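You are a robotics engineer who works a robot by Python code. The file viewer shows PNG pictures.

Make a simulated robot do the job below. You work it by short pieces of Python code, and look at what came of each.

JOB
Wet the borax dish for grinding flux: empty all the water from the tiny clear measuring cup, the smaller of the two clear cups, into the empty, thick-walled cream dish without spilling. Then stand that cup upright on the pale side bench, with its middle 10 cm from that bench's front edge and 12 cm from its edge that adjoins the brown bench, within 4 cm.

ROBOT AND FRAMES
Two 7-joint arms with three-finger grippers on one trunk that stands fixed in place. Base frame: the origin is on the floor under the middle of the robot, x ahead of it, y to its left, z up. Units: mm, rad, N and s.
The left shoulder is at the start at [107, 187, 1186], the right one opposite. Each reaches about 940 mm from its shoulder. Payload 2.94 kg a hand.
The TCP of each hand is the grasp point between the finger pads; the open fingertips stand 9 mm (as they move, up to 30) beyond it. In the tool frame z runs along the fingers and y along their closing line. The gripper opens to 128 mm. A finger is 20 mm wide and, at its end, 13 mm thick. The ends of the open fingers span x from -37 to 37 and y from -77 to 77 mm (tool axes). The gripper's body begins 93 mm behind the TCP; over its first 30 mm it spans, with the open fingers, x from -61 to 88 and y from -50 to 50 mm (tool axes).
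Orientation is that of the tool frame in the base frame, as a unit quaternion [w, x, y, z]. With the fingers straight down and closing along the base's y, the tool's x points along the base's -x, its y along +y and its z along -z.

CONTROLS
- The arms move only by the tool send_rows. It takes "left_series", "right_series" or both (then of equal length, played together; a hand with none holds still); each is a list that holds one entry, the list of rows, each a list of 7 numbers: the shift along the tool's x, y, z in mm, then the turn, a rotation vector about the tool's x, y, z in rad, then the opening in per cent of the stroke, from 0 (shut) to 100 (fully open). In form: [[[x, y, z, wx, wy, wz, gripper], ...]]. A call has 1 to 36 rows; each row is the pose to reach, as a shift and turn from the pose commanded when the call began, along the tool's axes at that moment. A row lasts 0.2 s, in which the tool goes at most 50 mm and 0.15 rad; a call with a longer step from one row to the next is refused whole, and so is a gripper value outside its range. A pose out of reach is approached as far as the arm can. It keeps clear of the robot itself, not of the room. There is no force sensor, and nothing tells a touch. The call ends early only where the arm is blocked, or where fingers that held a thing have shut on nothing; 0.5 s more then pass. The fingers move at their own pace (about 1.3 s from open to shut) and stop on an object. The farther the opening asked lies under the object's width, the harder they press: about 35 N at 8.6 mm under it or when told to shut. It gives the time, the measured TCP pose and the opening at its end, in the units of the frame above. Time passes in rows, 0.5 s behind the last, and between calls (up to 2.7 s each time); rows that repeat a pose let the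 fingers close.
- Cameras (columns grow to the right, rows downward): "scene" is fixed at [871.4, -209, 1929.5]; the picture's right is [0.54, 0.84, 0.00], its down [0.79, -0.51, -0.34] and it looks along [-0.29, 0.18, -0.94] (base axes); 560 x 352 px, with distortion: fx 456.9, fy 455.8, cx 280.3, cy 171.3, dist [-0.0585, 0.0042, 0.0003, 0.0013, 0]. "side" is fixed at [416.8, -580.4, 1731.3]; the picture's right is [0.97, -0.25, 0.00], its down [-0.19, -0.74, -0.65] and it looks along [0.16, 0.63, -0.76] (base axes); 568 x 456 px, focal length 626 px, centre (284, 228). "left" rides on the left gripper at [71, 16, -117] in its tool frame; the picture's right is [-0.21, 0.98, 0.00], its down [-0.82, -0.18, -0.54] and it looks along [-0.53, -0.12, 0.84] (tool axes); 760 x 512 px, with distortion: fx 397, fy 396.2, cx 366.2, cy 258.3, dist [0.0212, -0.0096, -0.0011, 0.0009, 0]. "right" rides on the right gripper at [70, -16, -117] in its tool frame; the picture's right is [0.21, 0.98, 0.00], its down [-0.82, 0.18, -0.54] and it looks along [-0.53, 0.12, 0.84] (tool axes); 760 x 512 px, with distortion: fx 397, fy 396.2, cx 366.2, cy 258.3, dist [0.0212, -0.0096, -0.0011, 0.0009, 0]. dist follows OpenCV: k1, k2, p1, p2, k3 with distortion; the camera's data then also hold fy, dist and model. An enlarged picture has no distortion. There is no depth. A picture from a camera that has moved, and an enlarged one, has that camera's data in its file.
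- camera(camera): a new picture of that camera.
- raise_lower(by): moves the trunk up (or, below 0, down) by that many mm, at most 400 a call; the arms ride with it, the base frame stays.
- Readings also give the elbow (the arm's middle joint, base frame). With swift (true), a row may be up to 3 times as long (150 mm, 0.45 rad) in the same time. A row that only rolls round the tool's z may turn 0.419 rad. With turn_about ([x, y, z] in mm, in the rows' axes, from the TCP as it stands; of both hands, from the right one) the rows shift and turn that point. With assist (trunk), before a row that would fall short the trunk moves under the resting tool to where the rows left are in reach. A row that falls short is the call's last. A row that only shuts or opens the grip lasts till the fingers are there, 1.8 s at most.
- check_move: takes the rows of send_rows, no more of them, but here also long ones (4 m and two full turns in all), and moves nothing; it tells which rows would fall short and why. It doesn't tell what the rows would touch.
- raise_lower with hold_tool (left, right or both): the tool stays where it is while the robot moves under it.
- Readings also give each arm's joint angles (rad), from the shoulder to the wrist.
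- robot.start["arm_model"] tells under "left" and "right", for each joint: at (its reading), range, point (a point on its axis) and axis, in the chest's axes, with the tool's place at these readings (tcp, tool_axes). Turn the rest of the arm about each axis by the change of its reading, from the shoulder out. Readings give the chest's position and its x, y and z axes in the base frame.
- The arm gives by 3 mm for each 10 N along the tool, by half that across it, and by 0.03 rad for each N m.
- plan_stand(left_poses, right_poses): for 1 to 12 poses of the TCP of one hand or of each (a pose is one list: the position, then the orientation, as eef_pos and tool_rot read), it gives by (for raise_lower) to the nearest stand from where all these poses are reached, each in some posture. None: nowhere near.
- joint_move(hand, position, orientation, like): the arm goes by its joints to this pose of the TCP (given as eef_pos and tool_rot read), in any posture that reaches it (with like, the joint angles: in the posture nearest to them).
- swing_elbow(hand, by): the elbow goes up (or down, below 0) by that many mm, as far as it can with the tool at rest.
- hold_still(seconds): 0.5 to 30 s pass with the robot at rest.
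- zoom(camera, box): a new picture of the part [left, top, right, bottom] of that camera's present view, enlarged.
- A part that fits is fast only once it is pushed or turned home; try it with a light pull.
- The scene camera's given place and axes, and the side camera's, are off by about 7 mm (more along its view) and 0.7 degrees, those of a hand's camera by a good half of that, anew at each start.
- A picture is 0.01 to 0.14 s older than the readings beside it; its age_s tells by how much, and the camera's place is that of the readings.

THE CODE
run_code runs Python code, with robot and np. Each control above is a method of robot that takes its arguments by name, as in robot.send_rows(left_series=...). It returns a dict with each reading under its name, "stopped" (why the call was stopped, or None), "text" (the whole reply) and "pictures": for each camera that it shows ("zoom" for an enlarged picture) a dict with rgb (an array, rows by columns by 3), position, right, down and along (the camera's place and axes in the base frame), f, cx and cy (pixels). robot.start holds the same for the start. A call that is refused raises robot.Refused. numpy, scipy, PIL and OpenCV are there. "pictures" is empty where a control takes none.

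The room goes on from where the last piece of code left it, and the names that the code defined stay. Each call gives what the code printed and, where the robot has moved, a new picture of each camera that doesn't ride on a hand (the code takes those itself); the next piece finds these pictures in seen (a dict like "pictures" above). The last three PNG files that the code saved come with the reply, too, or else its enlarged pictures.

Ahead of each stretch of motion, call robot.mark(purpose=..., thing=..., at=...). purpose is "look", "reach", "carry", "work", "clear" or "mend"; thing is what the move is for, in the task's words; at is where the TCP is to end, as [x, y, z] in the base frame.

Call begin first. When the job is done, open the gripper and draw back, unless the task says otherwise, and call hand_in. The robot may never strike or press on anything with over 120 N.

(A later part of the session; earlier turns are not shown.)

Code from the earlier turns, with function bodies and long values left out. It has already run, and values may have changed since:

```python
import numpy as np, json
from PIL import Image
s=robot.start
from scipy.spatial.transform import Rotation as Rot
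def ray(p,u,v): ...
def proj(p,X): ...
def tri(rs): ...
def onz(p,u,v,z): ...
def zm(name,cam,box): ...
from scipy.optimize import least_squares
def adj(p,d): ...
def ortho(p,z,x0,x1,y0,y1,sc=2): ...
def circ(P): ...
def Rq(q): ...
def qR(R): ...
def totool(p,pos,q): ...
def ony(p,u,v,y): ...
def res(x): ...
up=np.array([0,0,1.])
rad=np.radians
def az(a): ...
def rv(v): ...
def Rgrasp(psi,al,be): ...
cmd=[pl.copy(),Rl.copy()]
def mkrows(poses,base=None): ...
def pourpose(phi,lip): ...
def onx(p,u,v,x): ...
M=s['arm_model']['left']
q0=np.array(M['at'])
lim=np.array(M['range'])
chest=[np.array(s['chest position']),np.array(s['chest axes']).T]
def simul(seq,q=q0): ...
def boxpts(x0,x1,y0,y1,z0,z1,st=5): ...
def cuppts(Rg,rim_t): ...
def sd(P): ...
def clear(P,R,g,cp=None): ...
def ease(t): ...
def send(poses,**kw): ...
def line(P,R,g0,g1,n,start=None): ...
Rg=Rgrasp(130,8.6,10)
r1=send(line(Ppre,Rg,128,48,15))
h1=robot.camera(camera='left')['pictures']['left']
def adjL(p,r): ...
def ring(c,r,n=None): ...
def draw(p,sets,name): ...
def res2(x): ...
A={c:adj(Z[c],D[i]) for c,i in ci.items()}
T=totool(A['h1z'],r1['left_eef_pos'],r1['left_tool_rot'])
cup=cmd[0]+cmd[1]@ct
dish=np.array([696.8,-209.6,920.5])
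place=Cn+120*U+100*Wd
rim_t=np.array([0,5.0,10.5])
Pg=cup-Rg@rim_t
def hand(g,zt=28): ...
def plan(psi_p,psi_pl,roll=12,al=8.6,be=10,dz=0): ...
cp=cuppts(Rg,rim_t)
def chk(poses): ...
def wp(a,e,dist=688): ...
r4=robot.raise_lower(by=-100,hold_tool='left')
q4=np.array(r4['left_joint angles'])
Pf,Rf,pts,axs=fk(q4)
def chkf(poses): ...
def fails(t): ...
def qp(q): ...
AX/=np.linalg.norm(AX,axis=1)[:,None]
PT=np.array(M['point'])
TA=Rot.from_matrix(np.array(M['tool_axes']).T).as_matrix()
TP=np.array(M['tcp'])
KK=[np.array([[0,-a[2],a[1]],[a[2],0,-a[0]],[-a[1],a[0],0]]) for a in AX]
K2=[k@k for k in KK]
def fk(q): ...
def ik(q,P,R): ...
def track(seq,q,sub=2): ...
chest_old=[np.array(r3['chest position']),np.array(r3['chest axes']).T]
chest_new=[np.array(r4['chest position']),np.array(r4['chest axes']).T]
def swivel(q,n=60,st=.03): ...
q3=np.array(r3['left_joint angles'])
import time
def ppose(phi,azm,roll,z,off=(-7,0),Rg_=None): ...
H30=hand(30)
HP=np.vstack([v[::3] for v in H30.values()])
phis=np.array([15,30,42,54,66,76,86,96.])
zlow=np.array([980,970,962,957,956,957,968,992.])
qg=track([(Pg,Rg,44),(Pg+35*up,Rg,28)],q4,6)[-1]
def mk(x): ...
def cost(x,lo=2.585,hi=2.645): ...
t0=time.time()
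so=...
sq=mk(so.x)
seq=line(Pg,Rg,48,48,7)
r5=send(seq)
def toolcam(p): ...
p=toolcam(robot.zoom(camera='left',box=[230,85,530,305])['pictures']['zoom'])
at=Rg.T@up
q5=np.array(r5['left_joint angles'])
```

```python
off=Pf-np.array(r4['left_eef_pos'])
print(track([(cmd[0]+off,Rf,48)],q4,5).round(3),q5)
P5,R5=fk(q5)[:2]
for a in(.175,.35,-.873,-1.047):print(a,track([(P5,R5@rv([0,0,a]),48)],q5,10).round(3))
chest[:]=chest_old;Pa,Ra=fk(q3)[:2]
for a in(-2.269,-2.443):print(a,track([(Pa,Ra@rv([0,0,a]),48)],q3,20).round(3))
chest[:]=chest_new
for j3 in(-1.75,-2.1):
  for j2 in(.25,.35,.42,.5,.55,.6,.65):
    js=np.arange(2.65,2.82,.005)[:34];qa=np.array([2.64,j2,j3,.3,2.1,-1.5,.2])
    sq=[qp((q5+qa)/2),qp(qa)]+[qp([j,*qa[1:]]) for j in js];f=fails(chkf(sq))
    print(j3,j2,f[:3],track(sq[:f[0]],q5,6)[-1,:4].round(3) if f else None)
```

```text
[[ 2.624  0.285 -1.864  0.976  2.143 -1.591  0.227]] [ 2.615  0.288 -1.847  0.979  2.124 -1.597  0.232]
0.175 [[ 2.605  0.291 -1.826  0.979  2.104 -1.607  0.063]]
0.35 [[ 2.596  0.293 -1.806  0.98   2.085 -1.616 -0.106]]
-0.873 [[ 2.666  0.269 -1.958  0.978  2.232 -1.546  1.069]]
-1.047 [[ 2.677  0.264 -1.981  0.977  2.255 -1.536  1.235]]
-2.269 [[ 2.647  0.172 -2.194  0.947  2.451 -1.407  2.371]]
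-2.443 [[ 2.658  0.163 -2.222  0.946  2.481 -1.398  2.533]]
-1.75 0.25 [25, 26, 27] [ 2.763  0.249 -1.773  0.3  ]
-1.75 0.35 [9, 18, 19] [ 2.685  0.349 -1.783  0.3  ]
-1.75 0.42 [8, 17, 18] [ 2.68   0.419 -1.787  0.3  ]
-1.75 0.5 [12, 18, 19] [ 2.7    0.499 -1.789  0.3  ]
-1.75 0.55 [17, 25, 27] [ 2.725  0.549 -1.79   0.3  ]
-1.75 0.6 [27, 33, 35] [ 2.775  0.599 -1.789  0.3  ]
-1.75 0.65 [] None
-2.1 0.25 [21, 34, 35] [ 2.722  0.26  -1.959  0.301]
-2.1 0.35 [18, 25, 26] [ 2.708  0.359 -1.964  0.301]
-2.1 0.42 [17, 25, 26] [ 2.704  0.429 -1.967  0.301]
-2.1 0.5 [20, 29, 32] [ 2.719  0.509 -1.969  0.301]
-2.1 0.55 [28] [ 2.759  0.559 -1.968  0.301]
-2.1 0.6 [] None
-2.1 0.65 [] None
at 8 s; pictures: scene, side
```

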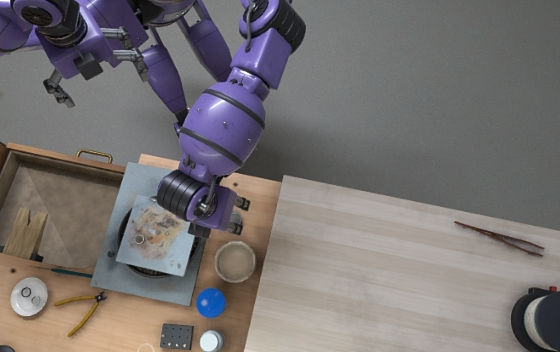

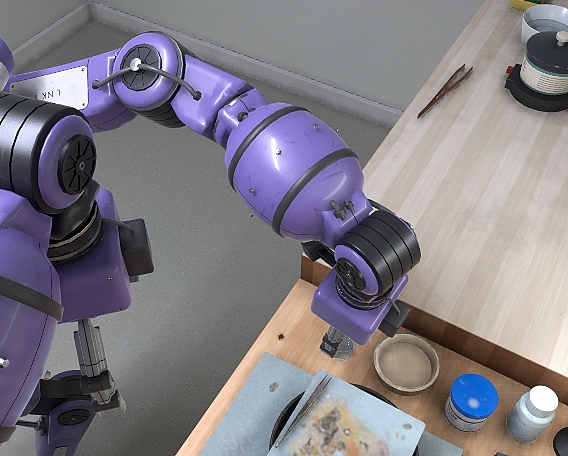

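```python
def setarm(a):
    global M,q0,lim,AX,PT,TA,TP,KK,K2
    M=s['arm_model'][a];q0=np.array(M['at']);lim=np.array(M['range'])
    AX=np.array(M['axis']);AX/=np.linalg.norm(AX,axis=1)[:,None];PT=np.array(M['point']);TA=Rot.from_matrix(np.array(M['tool_axes']).T).as_matrix();TP=np.array(M['tcp'])
    KK=[np.array([[0,-a[2],a[1]],[a[2],0,-a[0]],[-a[1],a[0],0]]) for a in AX];K2=[k@k for k in KK]
def setchest(h):
    chest[:]=[np.array([61.1-.173*h,0,1169.1+.9*h]),rv([0,.5308-.00097*h,0])]
def sols(P,R,n=150,seed=0):
    rg=np.random.default_rng(seed);o=[]
    for i in range(n):
        q=rg.uniform(lim[:,0],lim[:,1])
        def f(q):
            p,r=fk(q)[:2];return np.r_[(P-p)/1000,Rot.from_matrix(R@r.T).as_rotvec()*.3]
        z=least_squares(f,q,bounds=(lim[:,0],lim[:,1]),max_nfev=40)
        if z.cost<1e-7:o.append(z.x)
    return o
def path(psig,azp,roll,psipl):
    Rq_=Rgrasp(psig,8.6,10);P=cup-Rq_@rim_t;Rp=Rgrasp(psipl,8.6,10);Pp=place+41*up-Rp@rim_t
    return [(P,Rq_,44),(P+35*up,Rq_,28)]+[ppose(p,azp,roll,z) for p,z in((28,972),(45,960),(63,955),(81,959),(100,1002),(65,1012),(35,1020))]+[(Pp+30*up,Rp,28),(Pp,Rp,28),(Pp+70*up,Rp,60)]
def show(sq,q):
    for x,(P,R,g) in zip(track(sq,q,6),sq):
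        f=fk(x);print('  ',x.round(2),f[2][3].round(0),round(float(np.linalg.norm(f[0]-P)),1))
setarm('left');setchest(70);sq=path(130,136,18,100)
show(sq,ik(np.array([2.1,.3,-1.5,1,1.6,-1.6,.3]),*sq[0][:2])[0])
setarm('right');sq=path(130,140,18,130)
S=[q for q in sols(*sq[0][:2],n=60) if 1.6<q[0]<2.2 and q[1]<1.5]
S.sort(key=lambda q:q[0])
for q in S[::max(1,len(S)//3)]:print('right');show(sq,q)
setarm('left');chest[:]=chest_new
```

```text
[ 2.08  0.18 -1.51  0.87  1.6  -1.61  0.26] [ 441.   64. 1233.] 0.1
   [ 2.13  0.2  -1.49  0.89  1.63 -1.65  0.26] [ 442.   67. 1253.] 0.0
   [ 2.1   0.25 -1.5   0.96  1.37 -1.18  0.2 ] [ 448.   88. 1250.] 0.0
   [ 2.05  0.42 -1.56  1.34  1.01 -0.95  0.62] [ 461.  153. 1243.] 0.0
   [ 1.91  0.51 -1.55  1.55  0.45 -0.89  1.03] [ 461.  199. 1201.] 0.0
   [ 1.7   0.54 -1.47  1.62 -0.12 -0.9   1.3 ] [ 444.  230. 1130.] 0.0
   [ 1.54  0.52 -1.38  1.62 -0.64 -0.91  1.54] [ 423.  242. 1079.] 0.0
   [ 1.96  0.56 -1.5   1.62  0.5  -0.93  1.  ] [ 462.  210. 1229.] 0.0
   [ 2.16  0.37 -1.51  1.16  1.33 -1.12  0.34] [ 454.  121. 1284.] 0.1
   [ 2.15  0.48 -1.56  0.83  1.61 -1.55 -0.6 ] [ 459.  164. 1287.] 0.0
   [ 2.11  0.47 -1.57  0.83  1.6  -1.51 -0.59] [ 461.  164. 1271.] 0.0
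   [ 2.2   0.49 -1.55  0.8   1.63 -1.61 -0.63] [ 456.  161. 1307.] 0.1
right
   [ 1.76  1.25 -1.38  1.66  1.77 -1.2   1.64] [ 363. -441. 1248.] 0.0
   [ 1.8   1.27 -1.35  1.67  1.8  -1.26  1.65] [ 360. -443. 1263.] 0.0
   [ 1.87  1.24 -1.46  1.67  1.28 -1.18  1.91] [ 369. -432. 1272.] 0.0
   [ 1.85  1.22 -1.54  1.85  0.86 -1.25  2.2 ] [ 374. -428. 1263.] 0.0
   [ 1.82  1.14 -1.63  1.94  0.47 -1.46  2.41] [ 389. -411. 1241.] 0.0
   [ 1.78  1.03 -1.75  1.94  0.15 -1.69  2.5 ] [ 406. -385. 1214.] 0.0
   [ 1.8   0.95 -1.87  1.91 -0.1  -1.92  2.49] [ 418. -362. 1206.] 0.0
   [ 1.89  1.18 -1.6   2.    0.52 -1.51  2.35] [ 383. -416. 1268.] 0.0
   [ 1.94  1.27 -1.45  1.76  1.19 -1.26  1.98] [ 364. -434. 1292.] 0.0
   [ 2.    0.65 -1.3   0.86  1.79 -1.47  1.51] [ 459. -237. 1257.] 0.1
   [ 1.96  0.64 -1.31  0.86  1.77 -1.42  1.5 ] [ 460. -238. 1242.] 0.0
   [ 2.06  0.66 -1.29  0.83  1.8  -1.52  1.51] [ 458. -233. 1278.] 0.1
right
   [ 1.78 -0.32  1.41  1.66 -1.05 -1.99  0.06] [ 376.    9. 1110.] 0.0
   [ 1.87 -0.31  1.45  1.68 -1.13 -2.01  0.03] [ 383.   14. 1137.] 0.1
   [ 1.8  -0.33  1.36  1.66 -0.98 -1.54  0.16] [ 376.   13. 1117.] 0.0
   [ 1.4  -0.4   0.9   1.84 -0.76 -1.42  0.28] [ 314.    4. 1015.] 1.0
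   [ 1.06 -0.4   0.55  1.92 -0.71 -1.15  0.44] [246. -18. 946.] 0.2
   [ 0.84 -0.4   0.38  1.92 -0.84 -0.77  0.61] [189. -31. 914.] 0.2
   [ 0.75 -0.4   0.32  1.88 -1.21 -0.42  0.92] [164. -36. 904.] 0.1
   [ 1.1  -0.33  0.46  1.98 -0.72 -1.28  0.45] [267. -34. 949.] 0.1
   [ 1.46 -0.17  0.73  1.75 -0.67 -1.82  0.41] [ 369.  -59. 1029.] 0.0
   [ 1.89 -0.09  0.97  0.85 -0.57 -1.95  0.84] [ 425.  -45. 1170.] 0.1
   [ 1.84 -0.1   0.97  0.86 -0.57 -1.91  0.83] [ 421.  -45. 1154.] 0.0
   [ 1.95 -0.06  0.97  0.83 -0.57 -2.    0.86] [ 431.  -47. 1194.] 0.1
right
   [ 1.79 -0.32  1.42  1.66 -1.05 -1.98  0.06] [ 376.    9. 1111.] 0.0
   [ 1.87 -0.31  1.45  1.68 -1.13 -2.01  0.03] [ 383.   14. 1137.] 0.1
   [ 1.8  -0.33  1.36  1.66 -0.98 -1.54  0.16] [ 376.   13. 1117.] 0.0
   [ 1.4  -0.4   0.9   1.84 -0.76 -1.42  0.28] [ 314.    4. 1015.] 1.0
   [ 1.06 -0.4   0.55  1.92 -0.71 -1.15  0.44] [246. -18. 946.] 0.2
   [ 0.84 -0.4   0.38  1.92 -0.84 -0.77  0.61] [189. -31. 914.] 0.2
   [ 0.75 -0.4   0.32  1.88 -1.21 -0.42  0.92] [164. -36. 904.] 0.1
   [ 1.1  -0.33  0.46  1.98 -0.72 -1.28  0.45] [267. -34. 949.] 0.1
   [ 1.46 -0.17  0.73  1.75 -0.67 -1.82  0.41] [ 369.  -59. 1029.] 0.0
   [ 1.89 -0.09  0.97  0.85 -0.57 -1.95  0.84] [ 425.  -45. 1170.] 0.1
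   [ 1.84 -0.1   0.97  0.86 -0.57 -1.91  0.83] [ 421.  -45. 1154.] 0.0
   [ 1.95 -0.06  0.97  0.83 -0.57 -2.    0.86] [ 431.  -47. 1194.] 0.1
right
   [ 2.14  1.22 -1.94  1.66  2.02 -0.95  1.55] [ 374. -413. 1326.] 0.0
   [ 2.2   1.25 -1.92  1.67  2.05 -1.01  1.55] [ 365. -417. 1341.] 0.0
   [ 2.3   1.18 -2.1   1.66  1.49 -0.86  1.98] [ 377. -393. 1361.] 0.0
   [ 2.31  1.12 -2.18  1.84  0.98 -0.97  2.45] [ 388. -376. 1362.] 0.0
   [ 2.25  1.01 -2.23  1.94  0.61 -1.26  2.74] [ 412. -346. 1342.] 0.0
   [ 2.18  0.86 -2.3   1.93  0.41 -1.58  2.89] [ 437. -306. 1310.] 0.0
   [ 2.16  0.75 -2.38  1.9   0.29 -1.88  2.93] [ 450. -270. 1295.] 0.0
   [ 2.36  1.06 -2.22  1.99  0.67 -1.29  2.67] [ 395. -355. 1375.] 0.0
   [ 2.42  1.2  -2.13  1.75  1.37 -0.93  2.09] [ 364. -392. 1390.] 0.0
   [ 2.18  0.66 -1.76  0.86  2.19 -1.29  1.43] [ 455. -226. 1308.] 0.1
   [ 2.14  0.65 -1.77  0.86  2.18 -1.25  1.42] [ 457. -226. 1293.] 0.0
   [ 2.23  0.67 -1.75  0.83  2.21 -1.35  1.43] [ 451. -223. 1327.] 0.1
right
   [ 2.19  1.21 -2.02  1.66 -1.07  0.91 -1.62] [ 375. -407. 1337.] 0.0
   [ 2.25  1.24 -2.    1.67 -1.05  0.98 -1.61] [ 366. -411. 1352.] 0.0
   [ 2.36  1.15 -2.2   1.66 -1.61  0.81 -1.16] [ 378. -382. 1376.] 0.0
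   [ 2.38  1.08 -2.28  1.84 -2.15  0.91 -0.65] [ 390. -361. 1379.] 0.0
   [ 2.32  0.97 -2.32  1.93 -2.51  1.21 -0.34] [ 415. -330. 1358.] 0.0
   [ 2.24  0.81 -2.38  1.93 -2.69  1.55 -0.18] [ 440. -286. 1324.] 0.0
   [ 2.21  0.69 -2.46  1.9  -2.78  1.85 -0.14] [ 452. -250. 1306.] 0.0
   [ 2.43  1.01 -2.32  1.99 -2.45  1.24 -0.41] [ 397. -338. 1392.] 0.0
   [ 2.49  1.16 -2.25  1.75 -1.73  0.87 -1.03] [ 364. -380. 1406.] 0.0
   [ 2.2   0.65 -1.83  0.85 -0.89  1.27 -1.73] [ 454. -222. 1315.] 0.1
   [ 2.17  0.64 -1.84  0.86 -0.9   1.22 -1.74] [ 457. -222. 1299.] 0.0
   [ 2.25  0.66 -1.82  0.83 -0.88  1.33 -1.73] [ 450. -220. 1333.] 0.1
at 8 s; pictures: none, as the robot has not moved
```

```python
qa=np.array([2.63,.5,-1.85,.3,2.1,-1.5,.2])
for j1,j2 in((2.25,.1),(2.1,-.1),(2.1,0.),(2.1,.1),(2.0,.1),(1.9,.3),(1.7,.3),(1.5,.35),(2.25,.5)):
    t=chkf([qp((q5+qa)/2),qp(qa),qp([j1,j2,-1.6,.12,1.6,-1.2,.2])]);print(j1,j2,t[t.find('rad;')+4:][:90])
```

```text
2.25 0.1  another posture of the arm reaches the last pose; with assist the robot looks for a place
2.1 -0.1  the last pose is in reach with the trunk moved by -50.0 mm; with assist the robot looks f
2.1 0.0  another posture of the arm reaches the last pose; with assist the robot looks for a place
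2.1 0.1  another posture of the arm reaches the last pose; with assist the robot looks for a place
2.0 0.1  another posture of the arm reaches the last pose; with assist the robot looks for a place
1.9 0.3  another posture of the arm reaches the last pose; with assist the robot looks for a place
1.7 0.3  another posture of the arm reaches the last pose; with assist the robot looks for a place
1.5 0.35  another posture of the arm reaches the last pose; with assist the robot looks for a place
2.25 0.5  another posture of the arm reaches the last pose; with assist the robot looks for a place
at 8 s; pictures: scene, side
```

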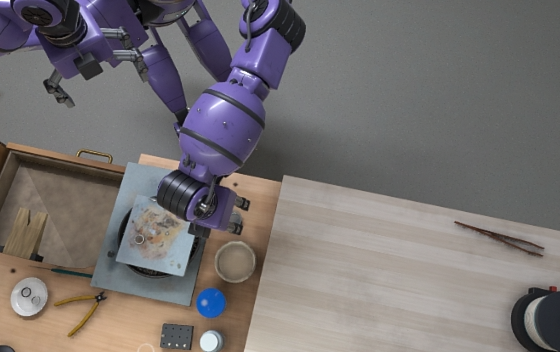

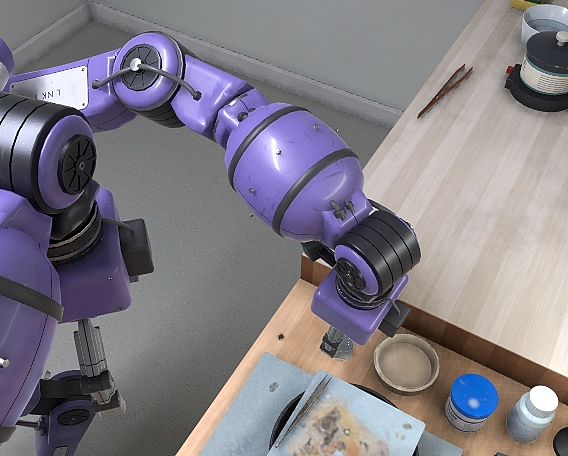

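```python
robot.mark(purpose='mend',thing='tiny clear measuring cup',at=[float(v) for v in Pg+120*up])
r6=robot.raise_lower(by=135);print(r6['text'])
cmd[0]=np.array(r6['left_eef_pos']);cmd[1]=Rq(r6['left_tool_rot']);q6=np.array(r6['left_joint angles'])
chest[:]=[np.array(r6['chest position']),np.array(r6['chest axes']).T]
ql=ik(np.array([2.2,.22,-1.4,.85,1.6,-1.8,.22]),Pg+120*up,Rg)[0];print(ql)
for t in np.linspace(0,1,6):print(fk(q6+t*(ql-q6))[0].round(0))
show(path(130,136,18,100),ql)
```

```text
clock: 9.6
left_eef_pos: [609.8, -171.1, 1087.6]
left_tool_rot: [-0.047, 0.418, 0.901, 0.103]
left_width: 47.9
left_joint angles: [2.609, 0.176, -2.131, 0.86, 2.424, -1.508, 0.066]
left_elbow: [393.9, 29.9, 1374.0]
left hand out of reach, approached as far as the arm can: row 1 (row 1: the arm would meet the robot's body; short by 31.0 mm and 0.0 rad)
right_eef_pos: [333.6, -246.6, 1305.7]
right_tool_rot: [-0.002, -0.001, 1.0, 0.0]
right_width: 128.1
right_joint angles: [0.707, 2.224, 0.545, 2.011, -0.642, 1.861, -2.243]
right_elbow: [123.0, -481.3, 1425.4]
trunk travel left (down, up): [-418.0, 129.0]
chest position: [52.2, -0.6, 1209.8]
chest axes: [[0.8875, 0.0002, -0.4609], [0.0, 1.0, 0.0003], [0.4609, -0.0002, 0.8875]]
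[ 2.2529  0.2385 -1.3555  0.8826  1.6344 -1.828   0.2438]
[ 611. -170. 1088.]
[ 601. -175. 1076.]
[ 597. -178. 1070.]
[ 597. -178. 1067.]
[ 602. -176. 1068.]
[ 612. -168. 1070.]
   [ 2.09  0.2  -1.43  0.91  1.55 -1.67  0.28] [ 447.   70. 1214.] 0.0
   [ 2.14  0.22 -1.41  0.92  1.58 -1.72  0.28] [ 447.   72. 1233.] 0.0
   [ 2.11  0.27 -1.41  0.99  1.32 -1.25  0.2 ] [ 453.   93. 1229.] 0.0
   [ 2.04  0.44 -1.46  1.37  0.99 -1.03  0.57] [ 465.  160. 1216.] 0.0
   [ 1.9   0.54 -1.46  1.59  0.48 -0.94  0.94] [ 463.  207. 1174.] 0.0
   [ 1.69  0.56 -1.4   1.67 -0.08 -0.92  1.2 ] [ 446.  236. 1105.] 0.0
   [ 1.53  0.54 -1.3   1.67 -0.59 -0.9   1.44] [ 424.  247. 1052.] 0.0
   [ 1.96  0.58 -1.42  1.64  0.53 -0.98  0.92] [ 465.  215. 1202.] 0.0
   [ 2.16  0.38 -1.42  1.17  1.29 -1.19  0.32] [ 459.  125. 1259.] 0.0
   [ 2.17  0.5  -1.48  0.84  1.56 -1.61 -0.6 ] [ 462.  168. 1269.] 0.0
   [ 2.13  0.5  -1.49  0.86  1.55 -1.57 -0.58] [ 464.  170. 1253.] 0.0
   [ 2.22  0.5  -1.47  0.81  1.58 -1.67 -0.63] [ 459.  163. 1289.] 0.1
at 10 s; pictures: scene, side
```

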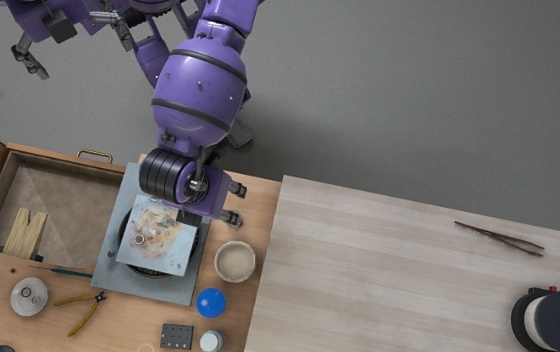

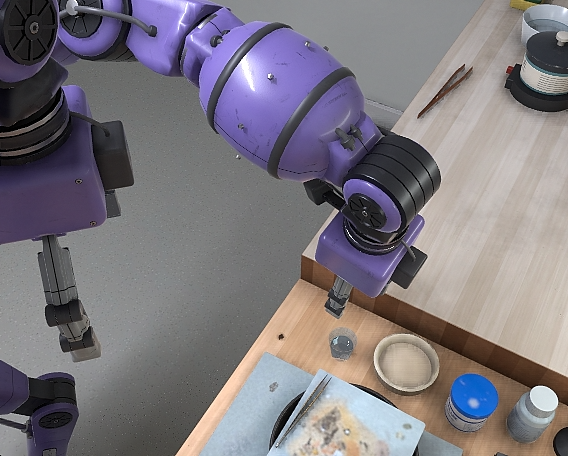

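```python
Pj=Pg+110*up;ql=ik(ql,Pj,Rg)[0]
robot.mark(purpose='mend',thing='tiny clear measuring cup',at=[float(v) for v in Pj])
try:
    r7=robot.joint_move(hand='left',position=[float(v) for v in Pj],orientation=qR(Rg),like=[float(v) for v in ql]);print(r7['text'])
except robot.Refused as e: print('refused',e)
```

```text
refused it found no way there; nothing moved
at 10 s; pictures: scene, side
```

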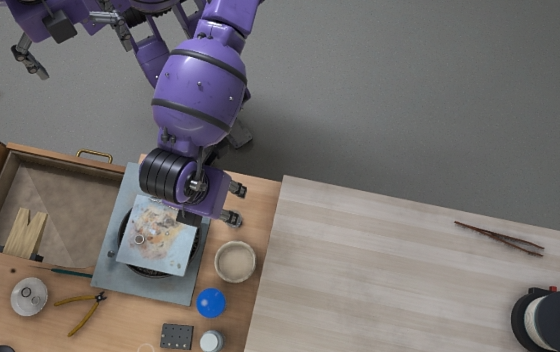

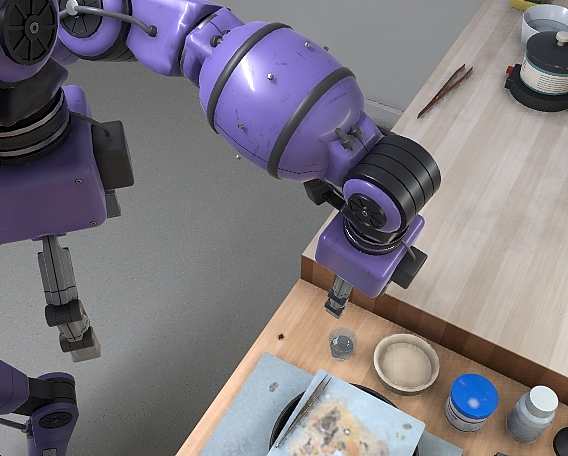

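```python
qpark=np.array([2.65,1.35,-1.75,1.5,2.3,-1.72,.75]);Pp_,Rp_=fk(qpark)[:2];print(Pp_,Rp_)
for t in np.linspace(0,1,6):print(fk(q6+t*(qpark-q6))[0].round(0))
setarm('right');qr6=np.array(r6['right_joint angles'])
qr=ik(np.array([1.98,1.28,-1.38,1.65,-1.25,1.3,-1.5]),Pj,Rg)[0];print(qr)
for t in np.linspace(0,1,9):f=fk(qr6+t*(qr-qr6));print(f[0].round(0),f[1][:,2].round(2),f[2][3].round(0))
show(path(130,140,16,130),qr)
def hand(g,zt=28):
    h=g/2;f=[]
    for x0,sg in((17,1),(-37,1),(-10,-1)):
        for th,za,zb_ in((14,zt-22,zt),(22,zt-55,zt-22),(26,zt-85,zt-55)):
            y=sorted((sg*h,sg*(h+th)));f.append(boxpts(x0-(th>14)*1.5,x0+20+(th>14)*1.5,y[0],y[1],za,zb_))
    return {'fing':np.vstack(f),'body':boxpts(-45,45,-50,50,-280,-93,8),'cam':np.vstack([boxpts(50,92,-38,6,-135,-95,6),boxpts(40,70,-38,6,-170,-135,6)])}
for azp,roll in((140,16),(136,14),(133,14)):
    print(azp,roll)
    for P,R,g in path(130,azp,roll,130)[2:7]:print(clear(P,R,30,cp))
```

```text
[ 557.7987  187.6326 1269.6876] [[-0.9955 -0.039  -0.087 ]
 [-0.0204  0.9785 -0.2053]
 [ 0.0932 -0.2026 -0.9749]]
[ 611. -170. 1088.]
[ 624.  -98. 1133.]
[ 625.  -26. 1175.]
[ 613.   46. 1214.]
[ 591.  118. 1246.]
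[ 558.  188. 1270.]
[ 2.0171  1.3211 -1.3798  1.6693 -1.2134  1.3934 -1.4831]
[ 332. -247. 1306.] [-0. -0. -1.] [ 122. -482. 1425.]
[ 368. -275. 1291.] [ 0.04  0.14 -0.99] [ 125. -508. 1388.]
[ 408. -293. 1267.] [ 0.06  0.26 -0.96] [ 140. -526. 1351.]
[ 448. -298. 1234.] [ 0.06  0.35 -0.93] [ 166. -534. 1317.]
[ 489. -288. 1197.] [ 0.05  0.41 -0.91] [ 201. -534. 1291.]
[ 527. -263. 1159.] [ 0.03  0.43 -0.9 ] [ 240. -523. 1273.]
[ 560. -231. 1122.] [ 0.    0.4  -0.92] [ 282. -504. 1267.]
[ 588. -196. 1088.] [-0.01  0.33 -0.94] [ 321. -476. 1273.]
[ 612. -168. 1060.] [ 0.    0.23 -0.97] [ 355. -442. 1290.]
   [ 1.86  1.28 -1.45  1.69 -1.32  1.2  -1.49] [ 364. -442. 1247.] 0.0
   [ 1.91  1.3  -1.43  1.69 -1.29  1.26 -1.49] [ 360. -443. 1262.] 0.0
   [ 1.97  1.26 -1.53  1.68 -1.8   1.18 -1.27] [ 370. -432. 1271.] 0.0
   [ 1.97  1.24 -1.61  1.87 -2.21  1.25 -0.97] [ 375. -427. 1265.] 0.0
   [ 1.93  1.16 -1.7   1.98 -2.6   1.45 -0.76] [ 392. -410. 1246.] 0.0
   [ 2.    1.03 -1.95  1.98 -2.86  1.67 -0.56] [ 419. -368. 1244.] 0.4
   [ 2.21  0.81 -2.34  1.95 -2.86  1.89 -0.3 ] [ 447. -286. 1285.] 0.1
   [ 2.39  1.11 -2.16  2.01 -2.44  1.32 -0.57] [ 389. -368. 1357.] 0.0
   [ 2.43  1.24 -2.06  1.76 -1.74  1.01 -1.13] [ 360. -402. 1367.] 0.0
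   [ 2.22  0.68 -1.73  0.87 -0.97  1.33 -1.69] [ 456. -230. 1295.] 0.0
   [ 2.18  0.67 -1.74  0.88 -0.98  1.28 -1.7 ] [ 459. -231. 1281.] 0.0
   [ 2.27  0.68 -1.72  0.84 -0.95  1.39 -1.7 ] [ 452. -225. 1313.] 0.1
140 16
{'fing-jar': 22, 'cup-dish': 17, 'cup-jar': 17}
{'fing-dish': 21, 'cup-dish': 13, 'cup-jar': 13}
{'fing-dish': 16, 'cup-dish': 20, 'cup-jar': 13}
{'fing-dish': 21, 'body-board': 17, 'cam-brown': 11, 'cup-jar': 18}
{'body-board': 19, 'cam-brown': 15}
136 14
{'fing-jar': 20, 'cup-dish': 17, 'cup-jar': 15}
{'fing-dish': 21, 'cup-dish': 13, 'cup-jar': 12}
{'fing-dish': 15, 'cup-dish': 20, 'cup-jar': 12}
{'fing-dish': 20, 'cam-brown': 12, 'cup-jar': 18}
{'cam-brown': 17}
133 14
{'fing-jar': 19, 'cup-dish': 17, 'cup-jar': 14}
{'fing-dish': 21, 'cup-dish': 13, 'cup-jar': 11}
{'fing-dish': 15, 'cup-dish': 20, 'cup-jar': 11}
{'fing-dish': 20, 'cam-brown': 12, 'cup-jar': 18}
{'cam-brown': 17}
at 10 s; pictures: none, as the robot has not moved
```

```python
for dz,j1 in((110,2.0),(110,1.9),(180,2.05)):
    qr=ik(np.array([j1,1.3,-1.35+(2-j1)*1.4*(dz<150),1.67,1.9,-1.4,1.66]),Pg+dz*up,Rg)[0];print(dz,qr)
    a,b=fk(qr6)[0],fk(qr)[0]
    for t in np.linspace(0,1,11):
        f=fk(qr6+t*(qr-qr6));u_=np.clip((f[0]-a)@(b-a)/((b-a)@(b-a)),0,1);print(f[0].round(0),f[1][:,2].round(2),f[2][5].round(0),round(float(np.linalg.norm(f[0]-a-u_*(b-a)))))
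qr=ik(np.array([2.0,1.3,-1.35,1.67,1.9,-1.4,1.66]),Pj,Rg)[0]
show(path(130,140,16,130),qr)
```

```text
110 [ 1.9951  1.3188 -1.3486  1.6699  1.9168 -1.4061  1.6636]
[ 332. -247. 1306.] [-0. -0. -1.] [ 333. -247. 1544.] 0
[ 350. -176. 1327.] [-0.02  0.51 -0.86] [ 354. -297. 1532.] 74
[ 384. -132. 1392.] [ 0.02  0.87 -0.49] [ 379. -339. 1510.] 152
[ 442. -134. 1470.] [ 0.14  0.99 -0.05] [ 408. -369. 1481.] 228
[ 526. -174. 1519.] [0.36 0.89 0.3 ] [ 441. -384. 1449.] 297
[ 624. -224. 1510.] [0.62 0.67 0.4 ] [ 476. -385. 1415.] 346
[ 711. -256. 1440.] [0.84 0.48 0.24] [ 511. -371. 1383.] 355
[ 762. -253. 1328.] [ 0.92  0.38 -0.11] [ 544. -344. 1354.] 308
[ 758. -223. 1207.] [ 0.78  0.36 -0.51] [ 572. -308. 1329.] 215
[ 701. -188. 1110.] [ 0.45  0.33 -0.83] [ 595. -266. 1308.] 104
[ 612. -168. 1060.] [ 0.    0.23 -0.97] [ 611. -222. 1292.] 0
110 [ 1.9165  1.3054 -1.2345  1.6682  1.8756 -1.455   1.68  ]
[ 332. -247. 1306.] [-0. -0. -1.] [ 333. -247. 1544.] 0
[ 351. -175. 1327.] [-0.01  0.51 -0.86] [ 354. -297. 1532.] 75
[ 385. -131. 1394.] [ 0.03  0.87 -0.49] [ 378. -338. 1511.] 155
[ 444. -133. 1473.] [ 0.15  0.99 -0.04] [ 407. -368. 1483.] 231
[ 527. -175. 1523.] [0.37 0.88 0.3 ] [ 439. -384. 1451.] 300
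[ 624. -229. 1516.] [0.63 0.66 0.41] [ 474. -386. 1418.] 350
[ 711. -263. 1445.] [0.85 0.46 0.25] [ 508. -373. 1386.] 359
[ 762. -261. 1332.] [ 0.93  0.36 -0.1 ] [ 542. -347. 1356.] 313
[ 759. -230. 1210.] [ 0.79  0.34 -0.51] [ 571. -311. 1331.] 219
[ 702. -192. 1111.] [ 0.45  0.32 -0.83] [ 594. -268. 1309.] 106
[ 612. -168. 1060.] [ 0.    0.23 -0.97] [ 611. -222. 1292.] 0
180 [ 2.112   1.319  -1.33    1.61    1.985  -1.5287  1.6629]
[ 332. -247. 1306.] [-0. -0. -1.] [ 333. -247. 1544.] 0
[ 350. -173. 1334.] [-0.    0.52 -0.85] [ 351. -298. 1536.] 78
[ 384. -130. 1410.] [ 0.04  0.89 -0.46] [ 374. -341. 1519.] 163
[ 442. -137. 1498.] [0.17 0.99 0.01] [ 401. -372. 1496.] 246
[ 525. -186. 1554.] [0.38 0.85 0.36] [ 434. -388. 1469.] 316
[ 622. -242. 1549.] [0.64 0.62 0.45] [ 469. -389. 1441.] 361
[ 711. -274. 1481.] [0.86 0.43 0.27] [ 506. -375. 1416.] 359
[ 762. -267. 1372.] [ 0.93  0.34 -0.1 ] [ 540. -348. 1395.] 301
[ 758. -231. 1258.] [ 0.79  0.34 -0.51] [ 570. -311. 1379.] 204
[ 701. -191. 1170.] [ 0.45  0.32 -0.83] [ 594. -268. 1368.] 100
[ 612. -168. 1130.] [ 0.    0.23 -0.97] [ 611. -222. 1362.] 0
   [ 1.84  1.28 -1.42  1.69  1.81 -1.21  1.65] [ 363. -443. 1243.] 0.0
   [ 1.89  1.3  -1.39  1.69  1.84 -1.27  1.66] [ 360. -444. 1257.] 0.0
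   [ 1.95  1.26 -1.5   1.68  1.33 -1.19  1.87] [ 370. -433. 1266.] 0.0
   [ 1.94  1.24 -1.58  1.87  0.92 -1.26  2.16] [ 374. -429. 1260.] 0.0
   [ 1.91  1.17 -1.67  1.98  0.53 -1.46  2.37] [ 390. -412. 1240.] 0.0
   [ 1.87  1.06 -1.78  1.99  0.21 -1.7   2.47] [ 410. -386. 1214.] 0.0
   [ 1.89  0.98 -1.91  1.96 -0.04 -1.93  2.47] [ 423. -362. 1208.] 0.0
   [ 1.99  1.21 -1.63  2.02  0.59 -1.51  2.31] [ 383. -417. 1267.] 0.0
   [ 2.03  1.29 -1.49  1.76  1.24 -1.27  1.93] [ 364. -434. 1287.] 0.0
   [ 2.06  0.68 -1.34  0.87  1.83 -1.48  1.52] [ 461. -240. 1251.] 0.0
   [ 2.02  0.67 -1.35  0.88  1.82 -1.43  1.52] [ 462. -242. 1236.] 0.0
   [ 2.12  0.67 -1.32  0.84  1.85 -1.54  1.51] [ 460. -234. 1271.] 0.1
at 10 s; pictures: none, as the robot has not moved
```

```python
chest6=[np.array(r6['chest position']),np.array(r6['chest axes']).T]
def setchest2(dh):
    chest[:]=[chest6[0]+[-.24*dh,0,.98*dh],rv([0,.479-.0014*dh,0])]
def path2(a0,a1,roll,psipl,fin=96):
    Rp=Rgrasp(psipl,8.6,10);Pp=place+41*up-Rp@rim_t
    f=lambda p:np.interp(p,[30,90],[a0,a1])
    return [(Pg,Rg,44),(Pg+35*up,Rg,28)]+[ppose(p,f(p),roll,z) for p,z in((28,972),(45,960),(63,956),(72,958),(81,966),(88,982),(fin,1000),(81,985),(63,985),(35,1005))]+[(Pp+30*up,Rp,28),(Pp,Rp,28),(Pp+70*up,Rp,60)]
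for dh,j3,a1 in((0,-1.3,143),(0,-1.3,155),(70,-1.4,143),(70,-1.75,143)):
    setchest2(dh);qr=ik(np.array([1.98-.002*dh+(-1.3-j3)*.7,1.28,j3,1.65,-1.25,1.3,-1.5]),Pj,Rg)[0];print(dh,a1,qr.round(2));show(path2(140,a1,16,110),qr)
chest[:]=chest6
```

```text
0 143 [ 1.99  1.32 -1.34  1.67 -1.23  1.41 -1.48]
   [ 1.83  1.27 -1.4   1.69 -1.34  1.22 -1.49] [ 363. -443. 1241.] 0.0
   [ 1.88  1.29 -1.38  1.69 -1.3   1.28 -1.48] [ 360. -445. 1255.] 0.0
   [ 1.94  1.26 -1.48  1.68 -1.81  1.2  -1.28] [ 370. -433. 1264.] 0.0
   [ 1.93  1.25 -1.56  1.87 -2.23  1.26 -1.  ] [ 373. -430. 1258.] 0.0
   [ 1.89  1.18 -1.65  1.99 -2.63  1.44 -0.8 ] [ 387. -417. 1239.] 0.0
   [ 1.87  1.14 -1.7   2.01 -2.81  1.55 -0.74] [ 395. -407. 1227.] 0.1
   [ 2.07  1.04 -2.03  2.01 -2.86  1.62 -0.53] [ 417. -368. 1264.] 0.4
   [ 2.2   0.94 -2.24  2.01 -2.86  1.69 -0.38] [ 431. -329. 1292.] 0.1
   [ 2.26  0.83 -2.38  2.   -2.86  1.79 -0.28] [ 441. -293. 1304.] 0.1
   [ 2.31  0.95 -2.31  2.03 -2.73  1.54 -0.34] [ 423. -324. 1328.] 0.0
   [ 2.4   1.08 -2.24  2.   -2.46  1.23 -0.52] [ 394. -360. 1357.] 0.0
   [ 2.47  1.2  -2.16  1.76 -1.74  0.93 -1.1 ] [ 364. -392. 1375.] 0.0
   [ 2.27  0.73 -1.83  1.01 -0.97  1.2  -1.28] [ 450. -242. 1315.] 0.0
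   [ 2.24  0.72 -1.84  1.02 -0.98  1.15 -1.28] [ 453. -243. 1301.] 0.0
   [ 2.32  0.73 -1.81  0.98 -0.95  1.26 -1.29] [ 445. -240. 1333.] 0.1
0 155 [ 1.99  1.32 -1.34  1.67 -1.23  1.41 -1.48]
   [ 1.83  1.27 -1.4   1.69 -1.34  1.22 -1.49] [ 363. -443. 1241.] 0.0
   [ 1.88  1.29 -1.38  1.69 -1.3   1.28 -1.48] [ 360. -445. 1255.] 0.0
   [ 1.94  1.26 -1.48  1.68 -1.81  1.2  -1.28] [ 370. -433. 1264.] 0.0
   [ 1.92  1.27 -1.56  1.88 -2.23  1.22 -1.05] [ 369. -435. 1258.] 0.0
   [ 1.87  1.24 -1.63  2.02 -2.68  1.33 -0.87] [ 372. -435. 1239.] 0.0
   [ 1.9   1.22 -1.77  2.06 -2.86  1.39 -0.76] [ 378. -427. 1241.] 5.5
   [ 2.41  0.87 -2.57  2.06 -2.86  1.39 -0.15] [ 424. -298. 1353.] 2.6
   [ 2.41  0.83 -2.57  2.08 -2.86  1.51 -0.11] [ 429. -286. 1349.] 6.3
   [ 2.39  0.77 -2.57  2.07 -2.86  1.66 -0.06] [ 437. -266. 1343.] 11.9
   [ 2.46  0.9  -2.57  2.09 -2.86  1.37 -0.18] [ 415. -306. 1367.] 1.6
   [ 2.58  0.98 -2.54  2.02 -2.54  1.01 -0.36] [ 388. -324. 1404.] 0.0
   [ 2.69  1.04 -2.54  1.75 -1.58  0.68 -1.09] [ 363. -339. 1429.] 0.0
   [ 2.37  0.69 -2.06  1.01 -0.75  1.11 -1.36] [ 444. -225. 1341.] 0.0
   [ 2.33  0.68 -2.06  1.02 -0.76  1.06 -1.36] [ 449. -225. 1327.] 0.0
   [ 2.42  0.7  -2.04  0.98 -0.74  1.18 -1.37] [ 438. -223. 1358.] 0.1
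70 143 [ 1.84  1.23 -1.44  1.62 -1.26  1.27 -1.53]
   [ 1.69  1.16 -1.5   1.57 -1.36  1.09 -1.55] [ 363. -426. 1287.] 0.0
   [ 1.73  1.19 -1.48  1.6  -1.33  1.15 -1.54] [ 360. -429. 1303.] 0.0
   [ 1.81  1.15 -1.6   1.57 -1.85  1.04 -1.25] [ 371. -415. 1315.] 0.0
   [ 1.8   1.12 -1.68  1.75 -2.31  1.13 -0.91] [ 375. -409. 1307.] 0.0
   [ 1.75  1.05 -1.76  1.84 -2.71  1.34 -0.69] [ 388. -393. 1283.] 0.0
   [ 1.75  0.99 -1.84  1.85 -2.86  1.46 -0.6 ] [ 397. -378. 1274.] 0.3
   [ 1.94  0.85 -2.18  1.84 -2.86  1.54 -0.35] [ 423. -323. 1310.] 0.1
   [ 2.    0.77 -2.31  1.83 -2.86  1.64 -0.25] [ 433. -291. 1321.] 0.1
   [ 2.03  0.68 -2.41  1.81 -2.86  1.75 -0.18] [ 440. -262. 1322.] 0.1
   [ 2.09  0.79 -2.35  1.87 -2.76  1.5  -0.23] [ 428. -292. 1352.] 0.0
   [ 2.18  0.93 -2.28  1.87 -2.54  1.17 -0.39] [ 406. -330. 1390.] 0.0
   [ 2.27  1.07 -2.23  1.67 -1.8   0.78 -1.  ] [ 376. -364. 1423.] 0.0
   [ 2.07  0.62 -1.83  0.89 -0.97  1.13 -1.35] [ 443. -224. 1341.] 0.0
   [ 2.02  0.6  -1.84  0.88 -0.98  1.09 -1.36] [ 446. -221. 1325.] 0.0
   [ 2.12  0.64 -1.82  0.89 -0.95  1.18 -1.35] [ 440. -225. 1362.] 0.1
70 143 [ 2.02  1.23 -1.71  1.62 -1.14  1.15 -1.58]
   [ 1.86  1.15 -1.77  1.57 -1.22  0.96 -1.6 ] [ 372. -412. 1325.] 0.0
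   [ 1.91  1.18 -1.75  1.6  -1.2   1.02 -1.59] [ 365. -416. 1342.] 0.0
   [ 2.01  1.12 -1.91  1.57 -1.74  0.89 -1.2 ] [ 378. -395. 1359.] 0.0
   [ 2.01  1.08 -1.99  1.75 -2.25  0.99 -0.78] [ 386. -384. 1355.] 0.0
   [ 1.96  0.99 -2.05  1.84 -2.64  1.26 -0.51] [ 403. -362. 1331.] 0.0
   [ 1.93  0.93 -2.09  1.85 -2.78  1.41 -0.44] [ 412. -347. 1315.] 0.0
   [ 1.94  0.85 -2.18  1.84 -2.86  1.54 -0.35] [ 423. -323. 1310.] 0.1
   [ 2.    0.77 -2.31  1.83 -2.86  1.64 -0.25] [ 433. -291. 1321.] 0.1
   [ 2.03  0.68 -2.41  1.81 -2.86  1.75 -0.18] [ 440. -262. 1322.] 0.1
   [ 2.09  0.79 -2.35  1.87 -2.76  1.5  -0.23] [ 428. -292. 1352.] 0.0
   [ 2.18  0.93 -2.28  1.87 -2.54  1.17 -0.39] [ 406. -330. 1390.] 0.0
   [ 2.27  1.07 -2.23  1.67 -1.8   0.78 -1.  ] [ 376. -364. 1423.] 0.0
   [ 2.07  0.62 -1.83  0.89 -0.97  1.13 -1.35] [ 443. -224. 1341.] 0.0
   [ 2.02  0.6  -1.84  0.88 -0.98  1.09 -1.36] [ 446. -221. 1325.] 0.0
   [ 2.12  0.64 -1.82  0.89 -0.95  1.18 -1.35] [ 440. -225. 1362.] 0.1
at 10 s; pictures: none, as the robot has not moved
```

```python
PSI=325
Rg=Rgrasp(PSI,8.6,-10);Pg=cup-Rg@rim_t;cp=cuppts(Rg,rim_t)
def ppose(phi,azm,roll,z,off=(-7,0)):
    R1=rv(up*rad(azm+180+roll-PSI))@Rg;d=az(azm);k=np.cross(up,d);lt=rim_t+R1.T@(20*d)
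    L=dish+off[0]*d+off[1]*az(azm-90);L[2]=z;R=rv(k*rad(phi))@R1
    return (L-R@lt,R,26)
hand0=hand
def hand(g,zt=28):
    H=hand0(g,zt);H['box']=boxpts(-68,-45,-24,24,-160,-98,6);return H
def path3(azp,roll,psipl):
    Rp=rv(up*rad(psipl-PSI))@Rg;Pp=place+41*up-Rp@rim_t
    return [(Pg,Rg,48),(Pg+35*up,Rg,30)]+[ppose(p,azp,roll,z) for p,z in((28,972),(45,960),(63,954),(81,954),(90,964),(102,990),(81,985),(60,995),(30,1015))]+[(Pp+30*up,Rp,30),(Pp,Rp,30),(Pp+80*up,Rp,60)]
Pj=Pg+130*up
qr=ik(np.array([2.02,1.25,-1.33,1.6,1.9,-1.4,-1.8]),Pj,Rg)[0];print(qr)
for azp in(155,160):
    sq=path3(azp,17,345);show(sq,qr)
    for P,R,g in sq:print(clear(P,R,max(g,30),cp))
def jl(qm):
    Q=[a+t*(b-a) for a,b in((qr6,qm),(qm,qr)) for t in np.linspace(0,1,9)[:-1]]+[qr];return np.array([fk(q)[0] for q in Q]),Q
def cj(qm):
    P,Q=jl(qm);return np.r_[np.diff(P,axis=0).ravel()/30,(qm-(qr6+qr)/2)*1.5,np.maximum(0,1080-P[:,2])/5]
qm=least_squares(cj,(qr6+qr)/2,bounds=(lim[:,0]+.1,lim[:,1]-.1)).x;print(qm)
for q in jl(qm)[1]:f=fk(q);print(f[0].round(0),f[1][:,2].round(2),f[2][5].round(0),f[2][3].round(0))
```

```text
[ 2.1223  1.067  -1.441   1.3695  1.9363 -1.7666 -1.7475]
   [ 1.95  1.03 -1.5   1.4   1.84 -1.56 -1.75] [ 420. -367. 1241.] 0.0
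   [ 1.99  1.04 -1.48  1.41  1.86 -1.61 -1.75] [ 417. -368. 1257.] 0.0
   [ 2.06  1.04 -1.61  1.46  1.37 -1.45 -2.04] [ 419. -361. 1274.] 0.0
   [ 2.06  1.06 -1.69  1.7   1.04 -1.44 -1.72] [ 415. -368. 1272.] 0.0
   [ 2.03  1.01 -1.79  1.84  0.69 -1.57 -1.42] [ 423. -358. 1257.] 0.0
   [ 1.98  0.92 -1.9   1.87  0.39 -1.77 -1.2 ] [ 436. -335. 1230.] 0.0
   [ 1.97  0.87 -1.95  1.85  0.28 -1.88 -1.13] [ 442. -322. 1219.] 0.1
   [ 1.98  0.82 -2.04  1.82  0.16 -2.01 -1.06] [ 448. -304. 1216.] 2.9
   [ 2.05  0.95 -1.91  1.9   0.44 -1.77 -1.22] [ 433. -338. 1254.] 0.0
   [ 2.12  1.06 -1.78  1.85  0.81 -1.55 -1.5 ] [ 415. -364. 1287.] 0.0
   [ 2.15  1.06 -1.64  1.49  1.4  -1.48 -2.04] [ 413. -362. 1301.] 0.0
   [ 2.18  0.24 -1.52  0.14  1.76 -1.82 -2.53] [ 447.  -77. 1246.] 28.1
   [ 2.14  0.22 -1.54  0.14  1.8  -1.8  -2.51] [ 447.  -75. 1232.] 29.3
   [ 2.24  0.25 -1.55  0.14  1.83 -1.89 -2.51] [ 444.  -75. 1270.] 33.9
{'fing-brown': 15, 'fing-dish': 19, 'cup-brown': -1}
{}
{'fing-jar': 21, 'cup-dish': 17}
{'fing-pale': 21, 'fing-dish': 22, 'cup-dish': 13, 'cup-jar': 22}
{'fing-pale': 21, 'fing-dish': 15, 'cup-dish': 19, 'cup-jar': 21}
{'fing-dish': 17}
{}
{}
{}
{}
{}
{}
{'fing-pale': 16, 'cup-pale': -1}
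{}
   [ 1.95  1.03 -1.5   1.4   1.84 -1.56 -1.75] [ 420. -367. 1241.] 0.0
   [ 1.99  1.04 -1.48  1.41  1.86 -1.61 -1.75] [ 417. -368. 1257.] 0.0
   [ 2.06  1.06 -1.6   1.49  1.35 -1.43 -2.11] [ 415. -367. 1273.] 0.0
   [ 2.04  1.09 -1.68  1.74  1.01 -1.4  -1.78] [ 409. -379. 1271.] 0.0
   [ 2.    1.06 -1.76  1.89  0.63 -1.52 -1.47] [ 415. -374. 1253.] 0.0
   [ 1.94  0.98 -1.87  1.92  0.29 -1.73 -1.25] [ 427. -356. 1224.] 0.0
   [ 1.92  0.93 -1.92  1.91  0.16 -1.84 -1.19] [ 432. -345. 1213.] 0.1
   [ 1.92  0.89 -1.98  1.88  0.01 -1.98 -1.13] [ 438. -332. 1205.] 0.1
   [ 1.99  1.01 -1.85  1.96  0.33 -1.73 -1.29] [ 422. -362. 1243.] 0.0
   [ 2.07  1.1  -1.72  1.9   0.75 -1.52 -1.57] [ 406. -381. 1279.] 0.0
   [ 2.13  1.08 -1.6   1.52  1.37 -1.47 -2.11] [ 409. -370. 1296.] 0.0
   [ 2.18  0.25 -1.5   0.16  1.75 -1.82 -2.52] [ 448.  -80. 1247.] 27.6
   [ 2.14  0.23 -1.54  0.16  1.8  -1.79 -2.5 ] [ 448.  -78. 1232.] 28.6
   [ 2.24  0.26 -1.55  0.16  1.84 -1.88 -2.5 ] [ 445.  -78. 1271.] 33.3
{'fing-brown': 15, 'fing-dish': 19, 'cup-brown': -1}
{}
{'cup-dish': 17}
{'fing-pale': 20, 'fing-dish': 22, 'cup-dish': 13}
{'fing-pale': 21, 'fing-dish': 15, 'cup-dish': 19}
{'fing-dish': 17, 'body-board': 17}
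{'body-board': 13}
{'body-board': 13}
{}
{}
{}
{}
{'fing-pale': 16, 'cup-pale': -1}
{}
[ 2.1644  1.9485 -1.5837  2.4133  0.5429 -0.1628 -1.9947]
[ 332. -247. 1306.] [-0. -0. -1.] [ 333. -247. 1544.] [ 122. -482. 1425.]
[ 340. -203. 1289.] [-0.02  0.3  -0.95] [ 344. -274. 1516.] [ 112. -495. 1410.]
[ 353. -161. 1290.] [-0.01  0.58 -0.82] [ 355. -298. 1484.] [ 106. -507. 1392.]
[ 374. -127. 1305.] [ 0.04  0.79 -0.61] [ 366. -315. 1450.] [ 106. -518. 1374.]
[ 406. -106. 1325.] [ 0.13  0.92 -0.37] [ 375. -325. 1414.] [ 110. -526. 1357.]
[ 446. -101. 1337.] [ 0.27  0.95 -0.17] [ 382. -326. 1378.] [ 117. -532. 1342.]
[ 490. -106. 1330.] [ 0.44  0.9  -0.05] [ 387. -320. 1343.] [ 128. -536. 1330.]
[ 531. -119. 1299.] [ 0.6   0.8  -0.05] [ 388. -309. 1311.] [ 140. -538. 1321.]
[ 557. -135. 1243.] [ 0.73  0.67 -0.17] [ 384. -294. 1283.] [ 153. -538. 1316.]
[ 624. -169. 1229.] [ 0.82  0.5  -0.26] [ 428. -289. 1291.] [ 192. -529. 1320.]
[ 674. -198. 1205.] [ 0.86  0.34 -0.39] [ 470. -279. 1298.] [ 230. -516. 1321.]
[ 704. -220. 1174.] [ 0.81  0.19 -0.55] [ 511. -266. 1304.] [ 267. -499. 1321.]
[ 716. -229. 1141.] [ 0.7   0.08 -0.71] [ 549. -249. 1309.] [ 301. -478. 1320.]
[ 709. -227. 1110.] [ 0.52  0.01 -0.85] [ 585. -229. 1313.] [ 333. -454. 1317.]
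[ 688. -212. 1087.] [ 0.3  -0.03 -0.95] [ 618. -206. 1314.] [ 363. -427. 1312.]
[ 657. -188. 1076.] [ 0.04 -0.03 -1.  ] [ 648. -181. 1314.] [ 389. -397. 1306.]
[ 621. -159. 1080.] [-0.23 -0.02 -0.97] [ 674. -153. 1312.] [ 412. -365. 1299.]
at 10 s; pictures: none, as the robot has not moved
```

```python
setarm('left')
for qk in([2.65,1.5,-1.75,1.5,2.2,-1.35,.1],[2.65,1.5,-1.75,1.5,2.35,-1.35,.3]):
    P,R=fk(np.array(qk))[:2]
    c=dict(h1);Tt=totool(h1,r1['left_eef_pos'],r1['left_tool_rot'])
    print(P.round(0),R[:,2].round(2),fk(np.array(qk))[2][[3,5]].round(0),proj(Tt,(np.array([dish,place,cup])-P)@R).round(0))
setarm('right')
show(path3(158,17,240),qr)
```

```text
[ 638.  223. 1299.] [ 0.32 -0.4  -0.86] [[ 274.  458. 1397.]
 [ 562.  317. 1504.]] [[206. 116.]
 [320.  94.]
 [163.  71.]]
[ 618.  196. 1307.] [ 0.24 -0.51 -0.83] [[ 274.  458. 1397.]
 [ 562.  317. 1504.]] [[271.  79.]
 [393.  89.]
 [246.  24.]]
   [ 1.95  1.03 -1.5   1.4   1.84 -1.56 -1.75] [ 420. -367. 1241.] 0.0
   [ 1.99  1.04 -1.48  1.41  1.86 -1.61 -1.75] [ 417. -368. 1257.] 0.0
   [ 2.06  1.05 -1.6   1.48  1.36 -1.44 -2.09] [ 417. -365. 1274.] 0.0
   [ 2.05  1.08 -1.68  1.72  1.02 -1.42 -1.75] [ 412. -374. 1271.] 0.0
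   [ 2.02  1.04 -1.78  1.87  0.65 -1.54 -1.45] [ 418. -367. 1255.] 0.0
   [ 1.96  0.95 -1.88  1.9   0.33 -1.75 -1.23] [ 431. -347. 1227.] 0.0
   [ 1.94  0.91 -1.93  1.89  0.21 -1.86 -1.16] [ 436. -336. 1216.] 0.1
   [ 1.94  0.86 -2.    1.85  0.06 -2.   -1.11] [ 442. -322. 1208.] 0.1
   [ 2.01  0.99 -1.86  1.94  0.37 -1.75 -1.27] [ 426. -354. 1246.] 0.0
   [ 2.08  1.08 -1.73  1.88  0.77 -1.54 -1.54] [ 410. -375. 1280.] 0.0
   [ 2.13  1.07 -1.61  1.51  1.37 -1.48 -2.08] [ 411. -367. 1297.] 0.0
   [ 2.09  0.59 -1.37  0.69  1.88 -1.53 -0.5 ] [ 464. -209. 1252.] 0.0
   [ 2.05  0.59 -1.37  0.71  1.87 -1.49 -0.5 ] [ 465. -212. 1236.] 0.0
   [ 2.16  0.58 -1.36  0.63  1.89 -1.61 -0.51] [ 462. -198. 1277.] 0.0
at 10 s; pictures: none, as the robot has not moved
```

```python
setarm('left');qk=np.array([2.65,1.65,-1.75,1.5,2.25,-1.4,.25]);P,R=fk(qk)[:2];setarm('right');print(P)
robot.mark(purpose='clear',thing='left hand, out of the way of the tiny cup',at=[float(v) for v in P])
try:
    r7=robot.joint_move(hand='left',position=[float(v) for v in P],orientation=qR(R),like=[float(v) for v in qk]);print(r7['text'])
    Image.fromarray(robot.camera(camera='left')['pictures']['left']['rgb']).save('l7.png')
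except robot.Refused as e: print('refused',e)
```

```text
[ 612.3744  287.7198 1300.7787]
refused it found no way there; nothing moved
at 10 s; pictures: scene, side
```

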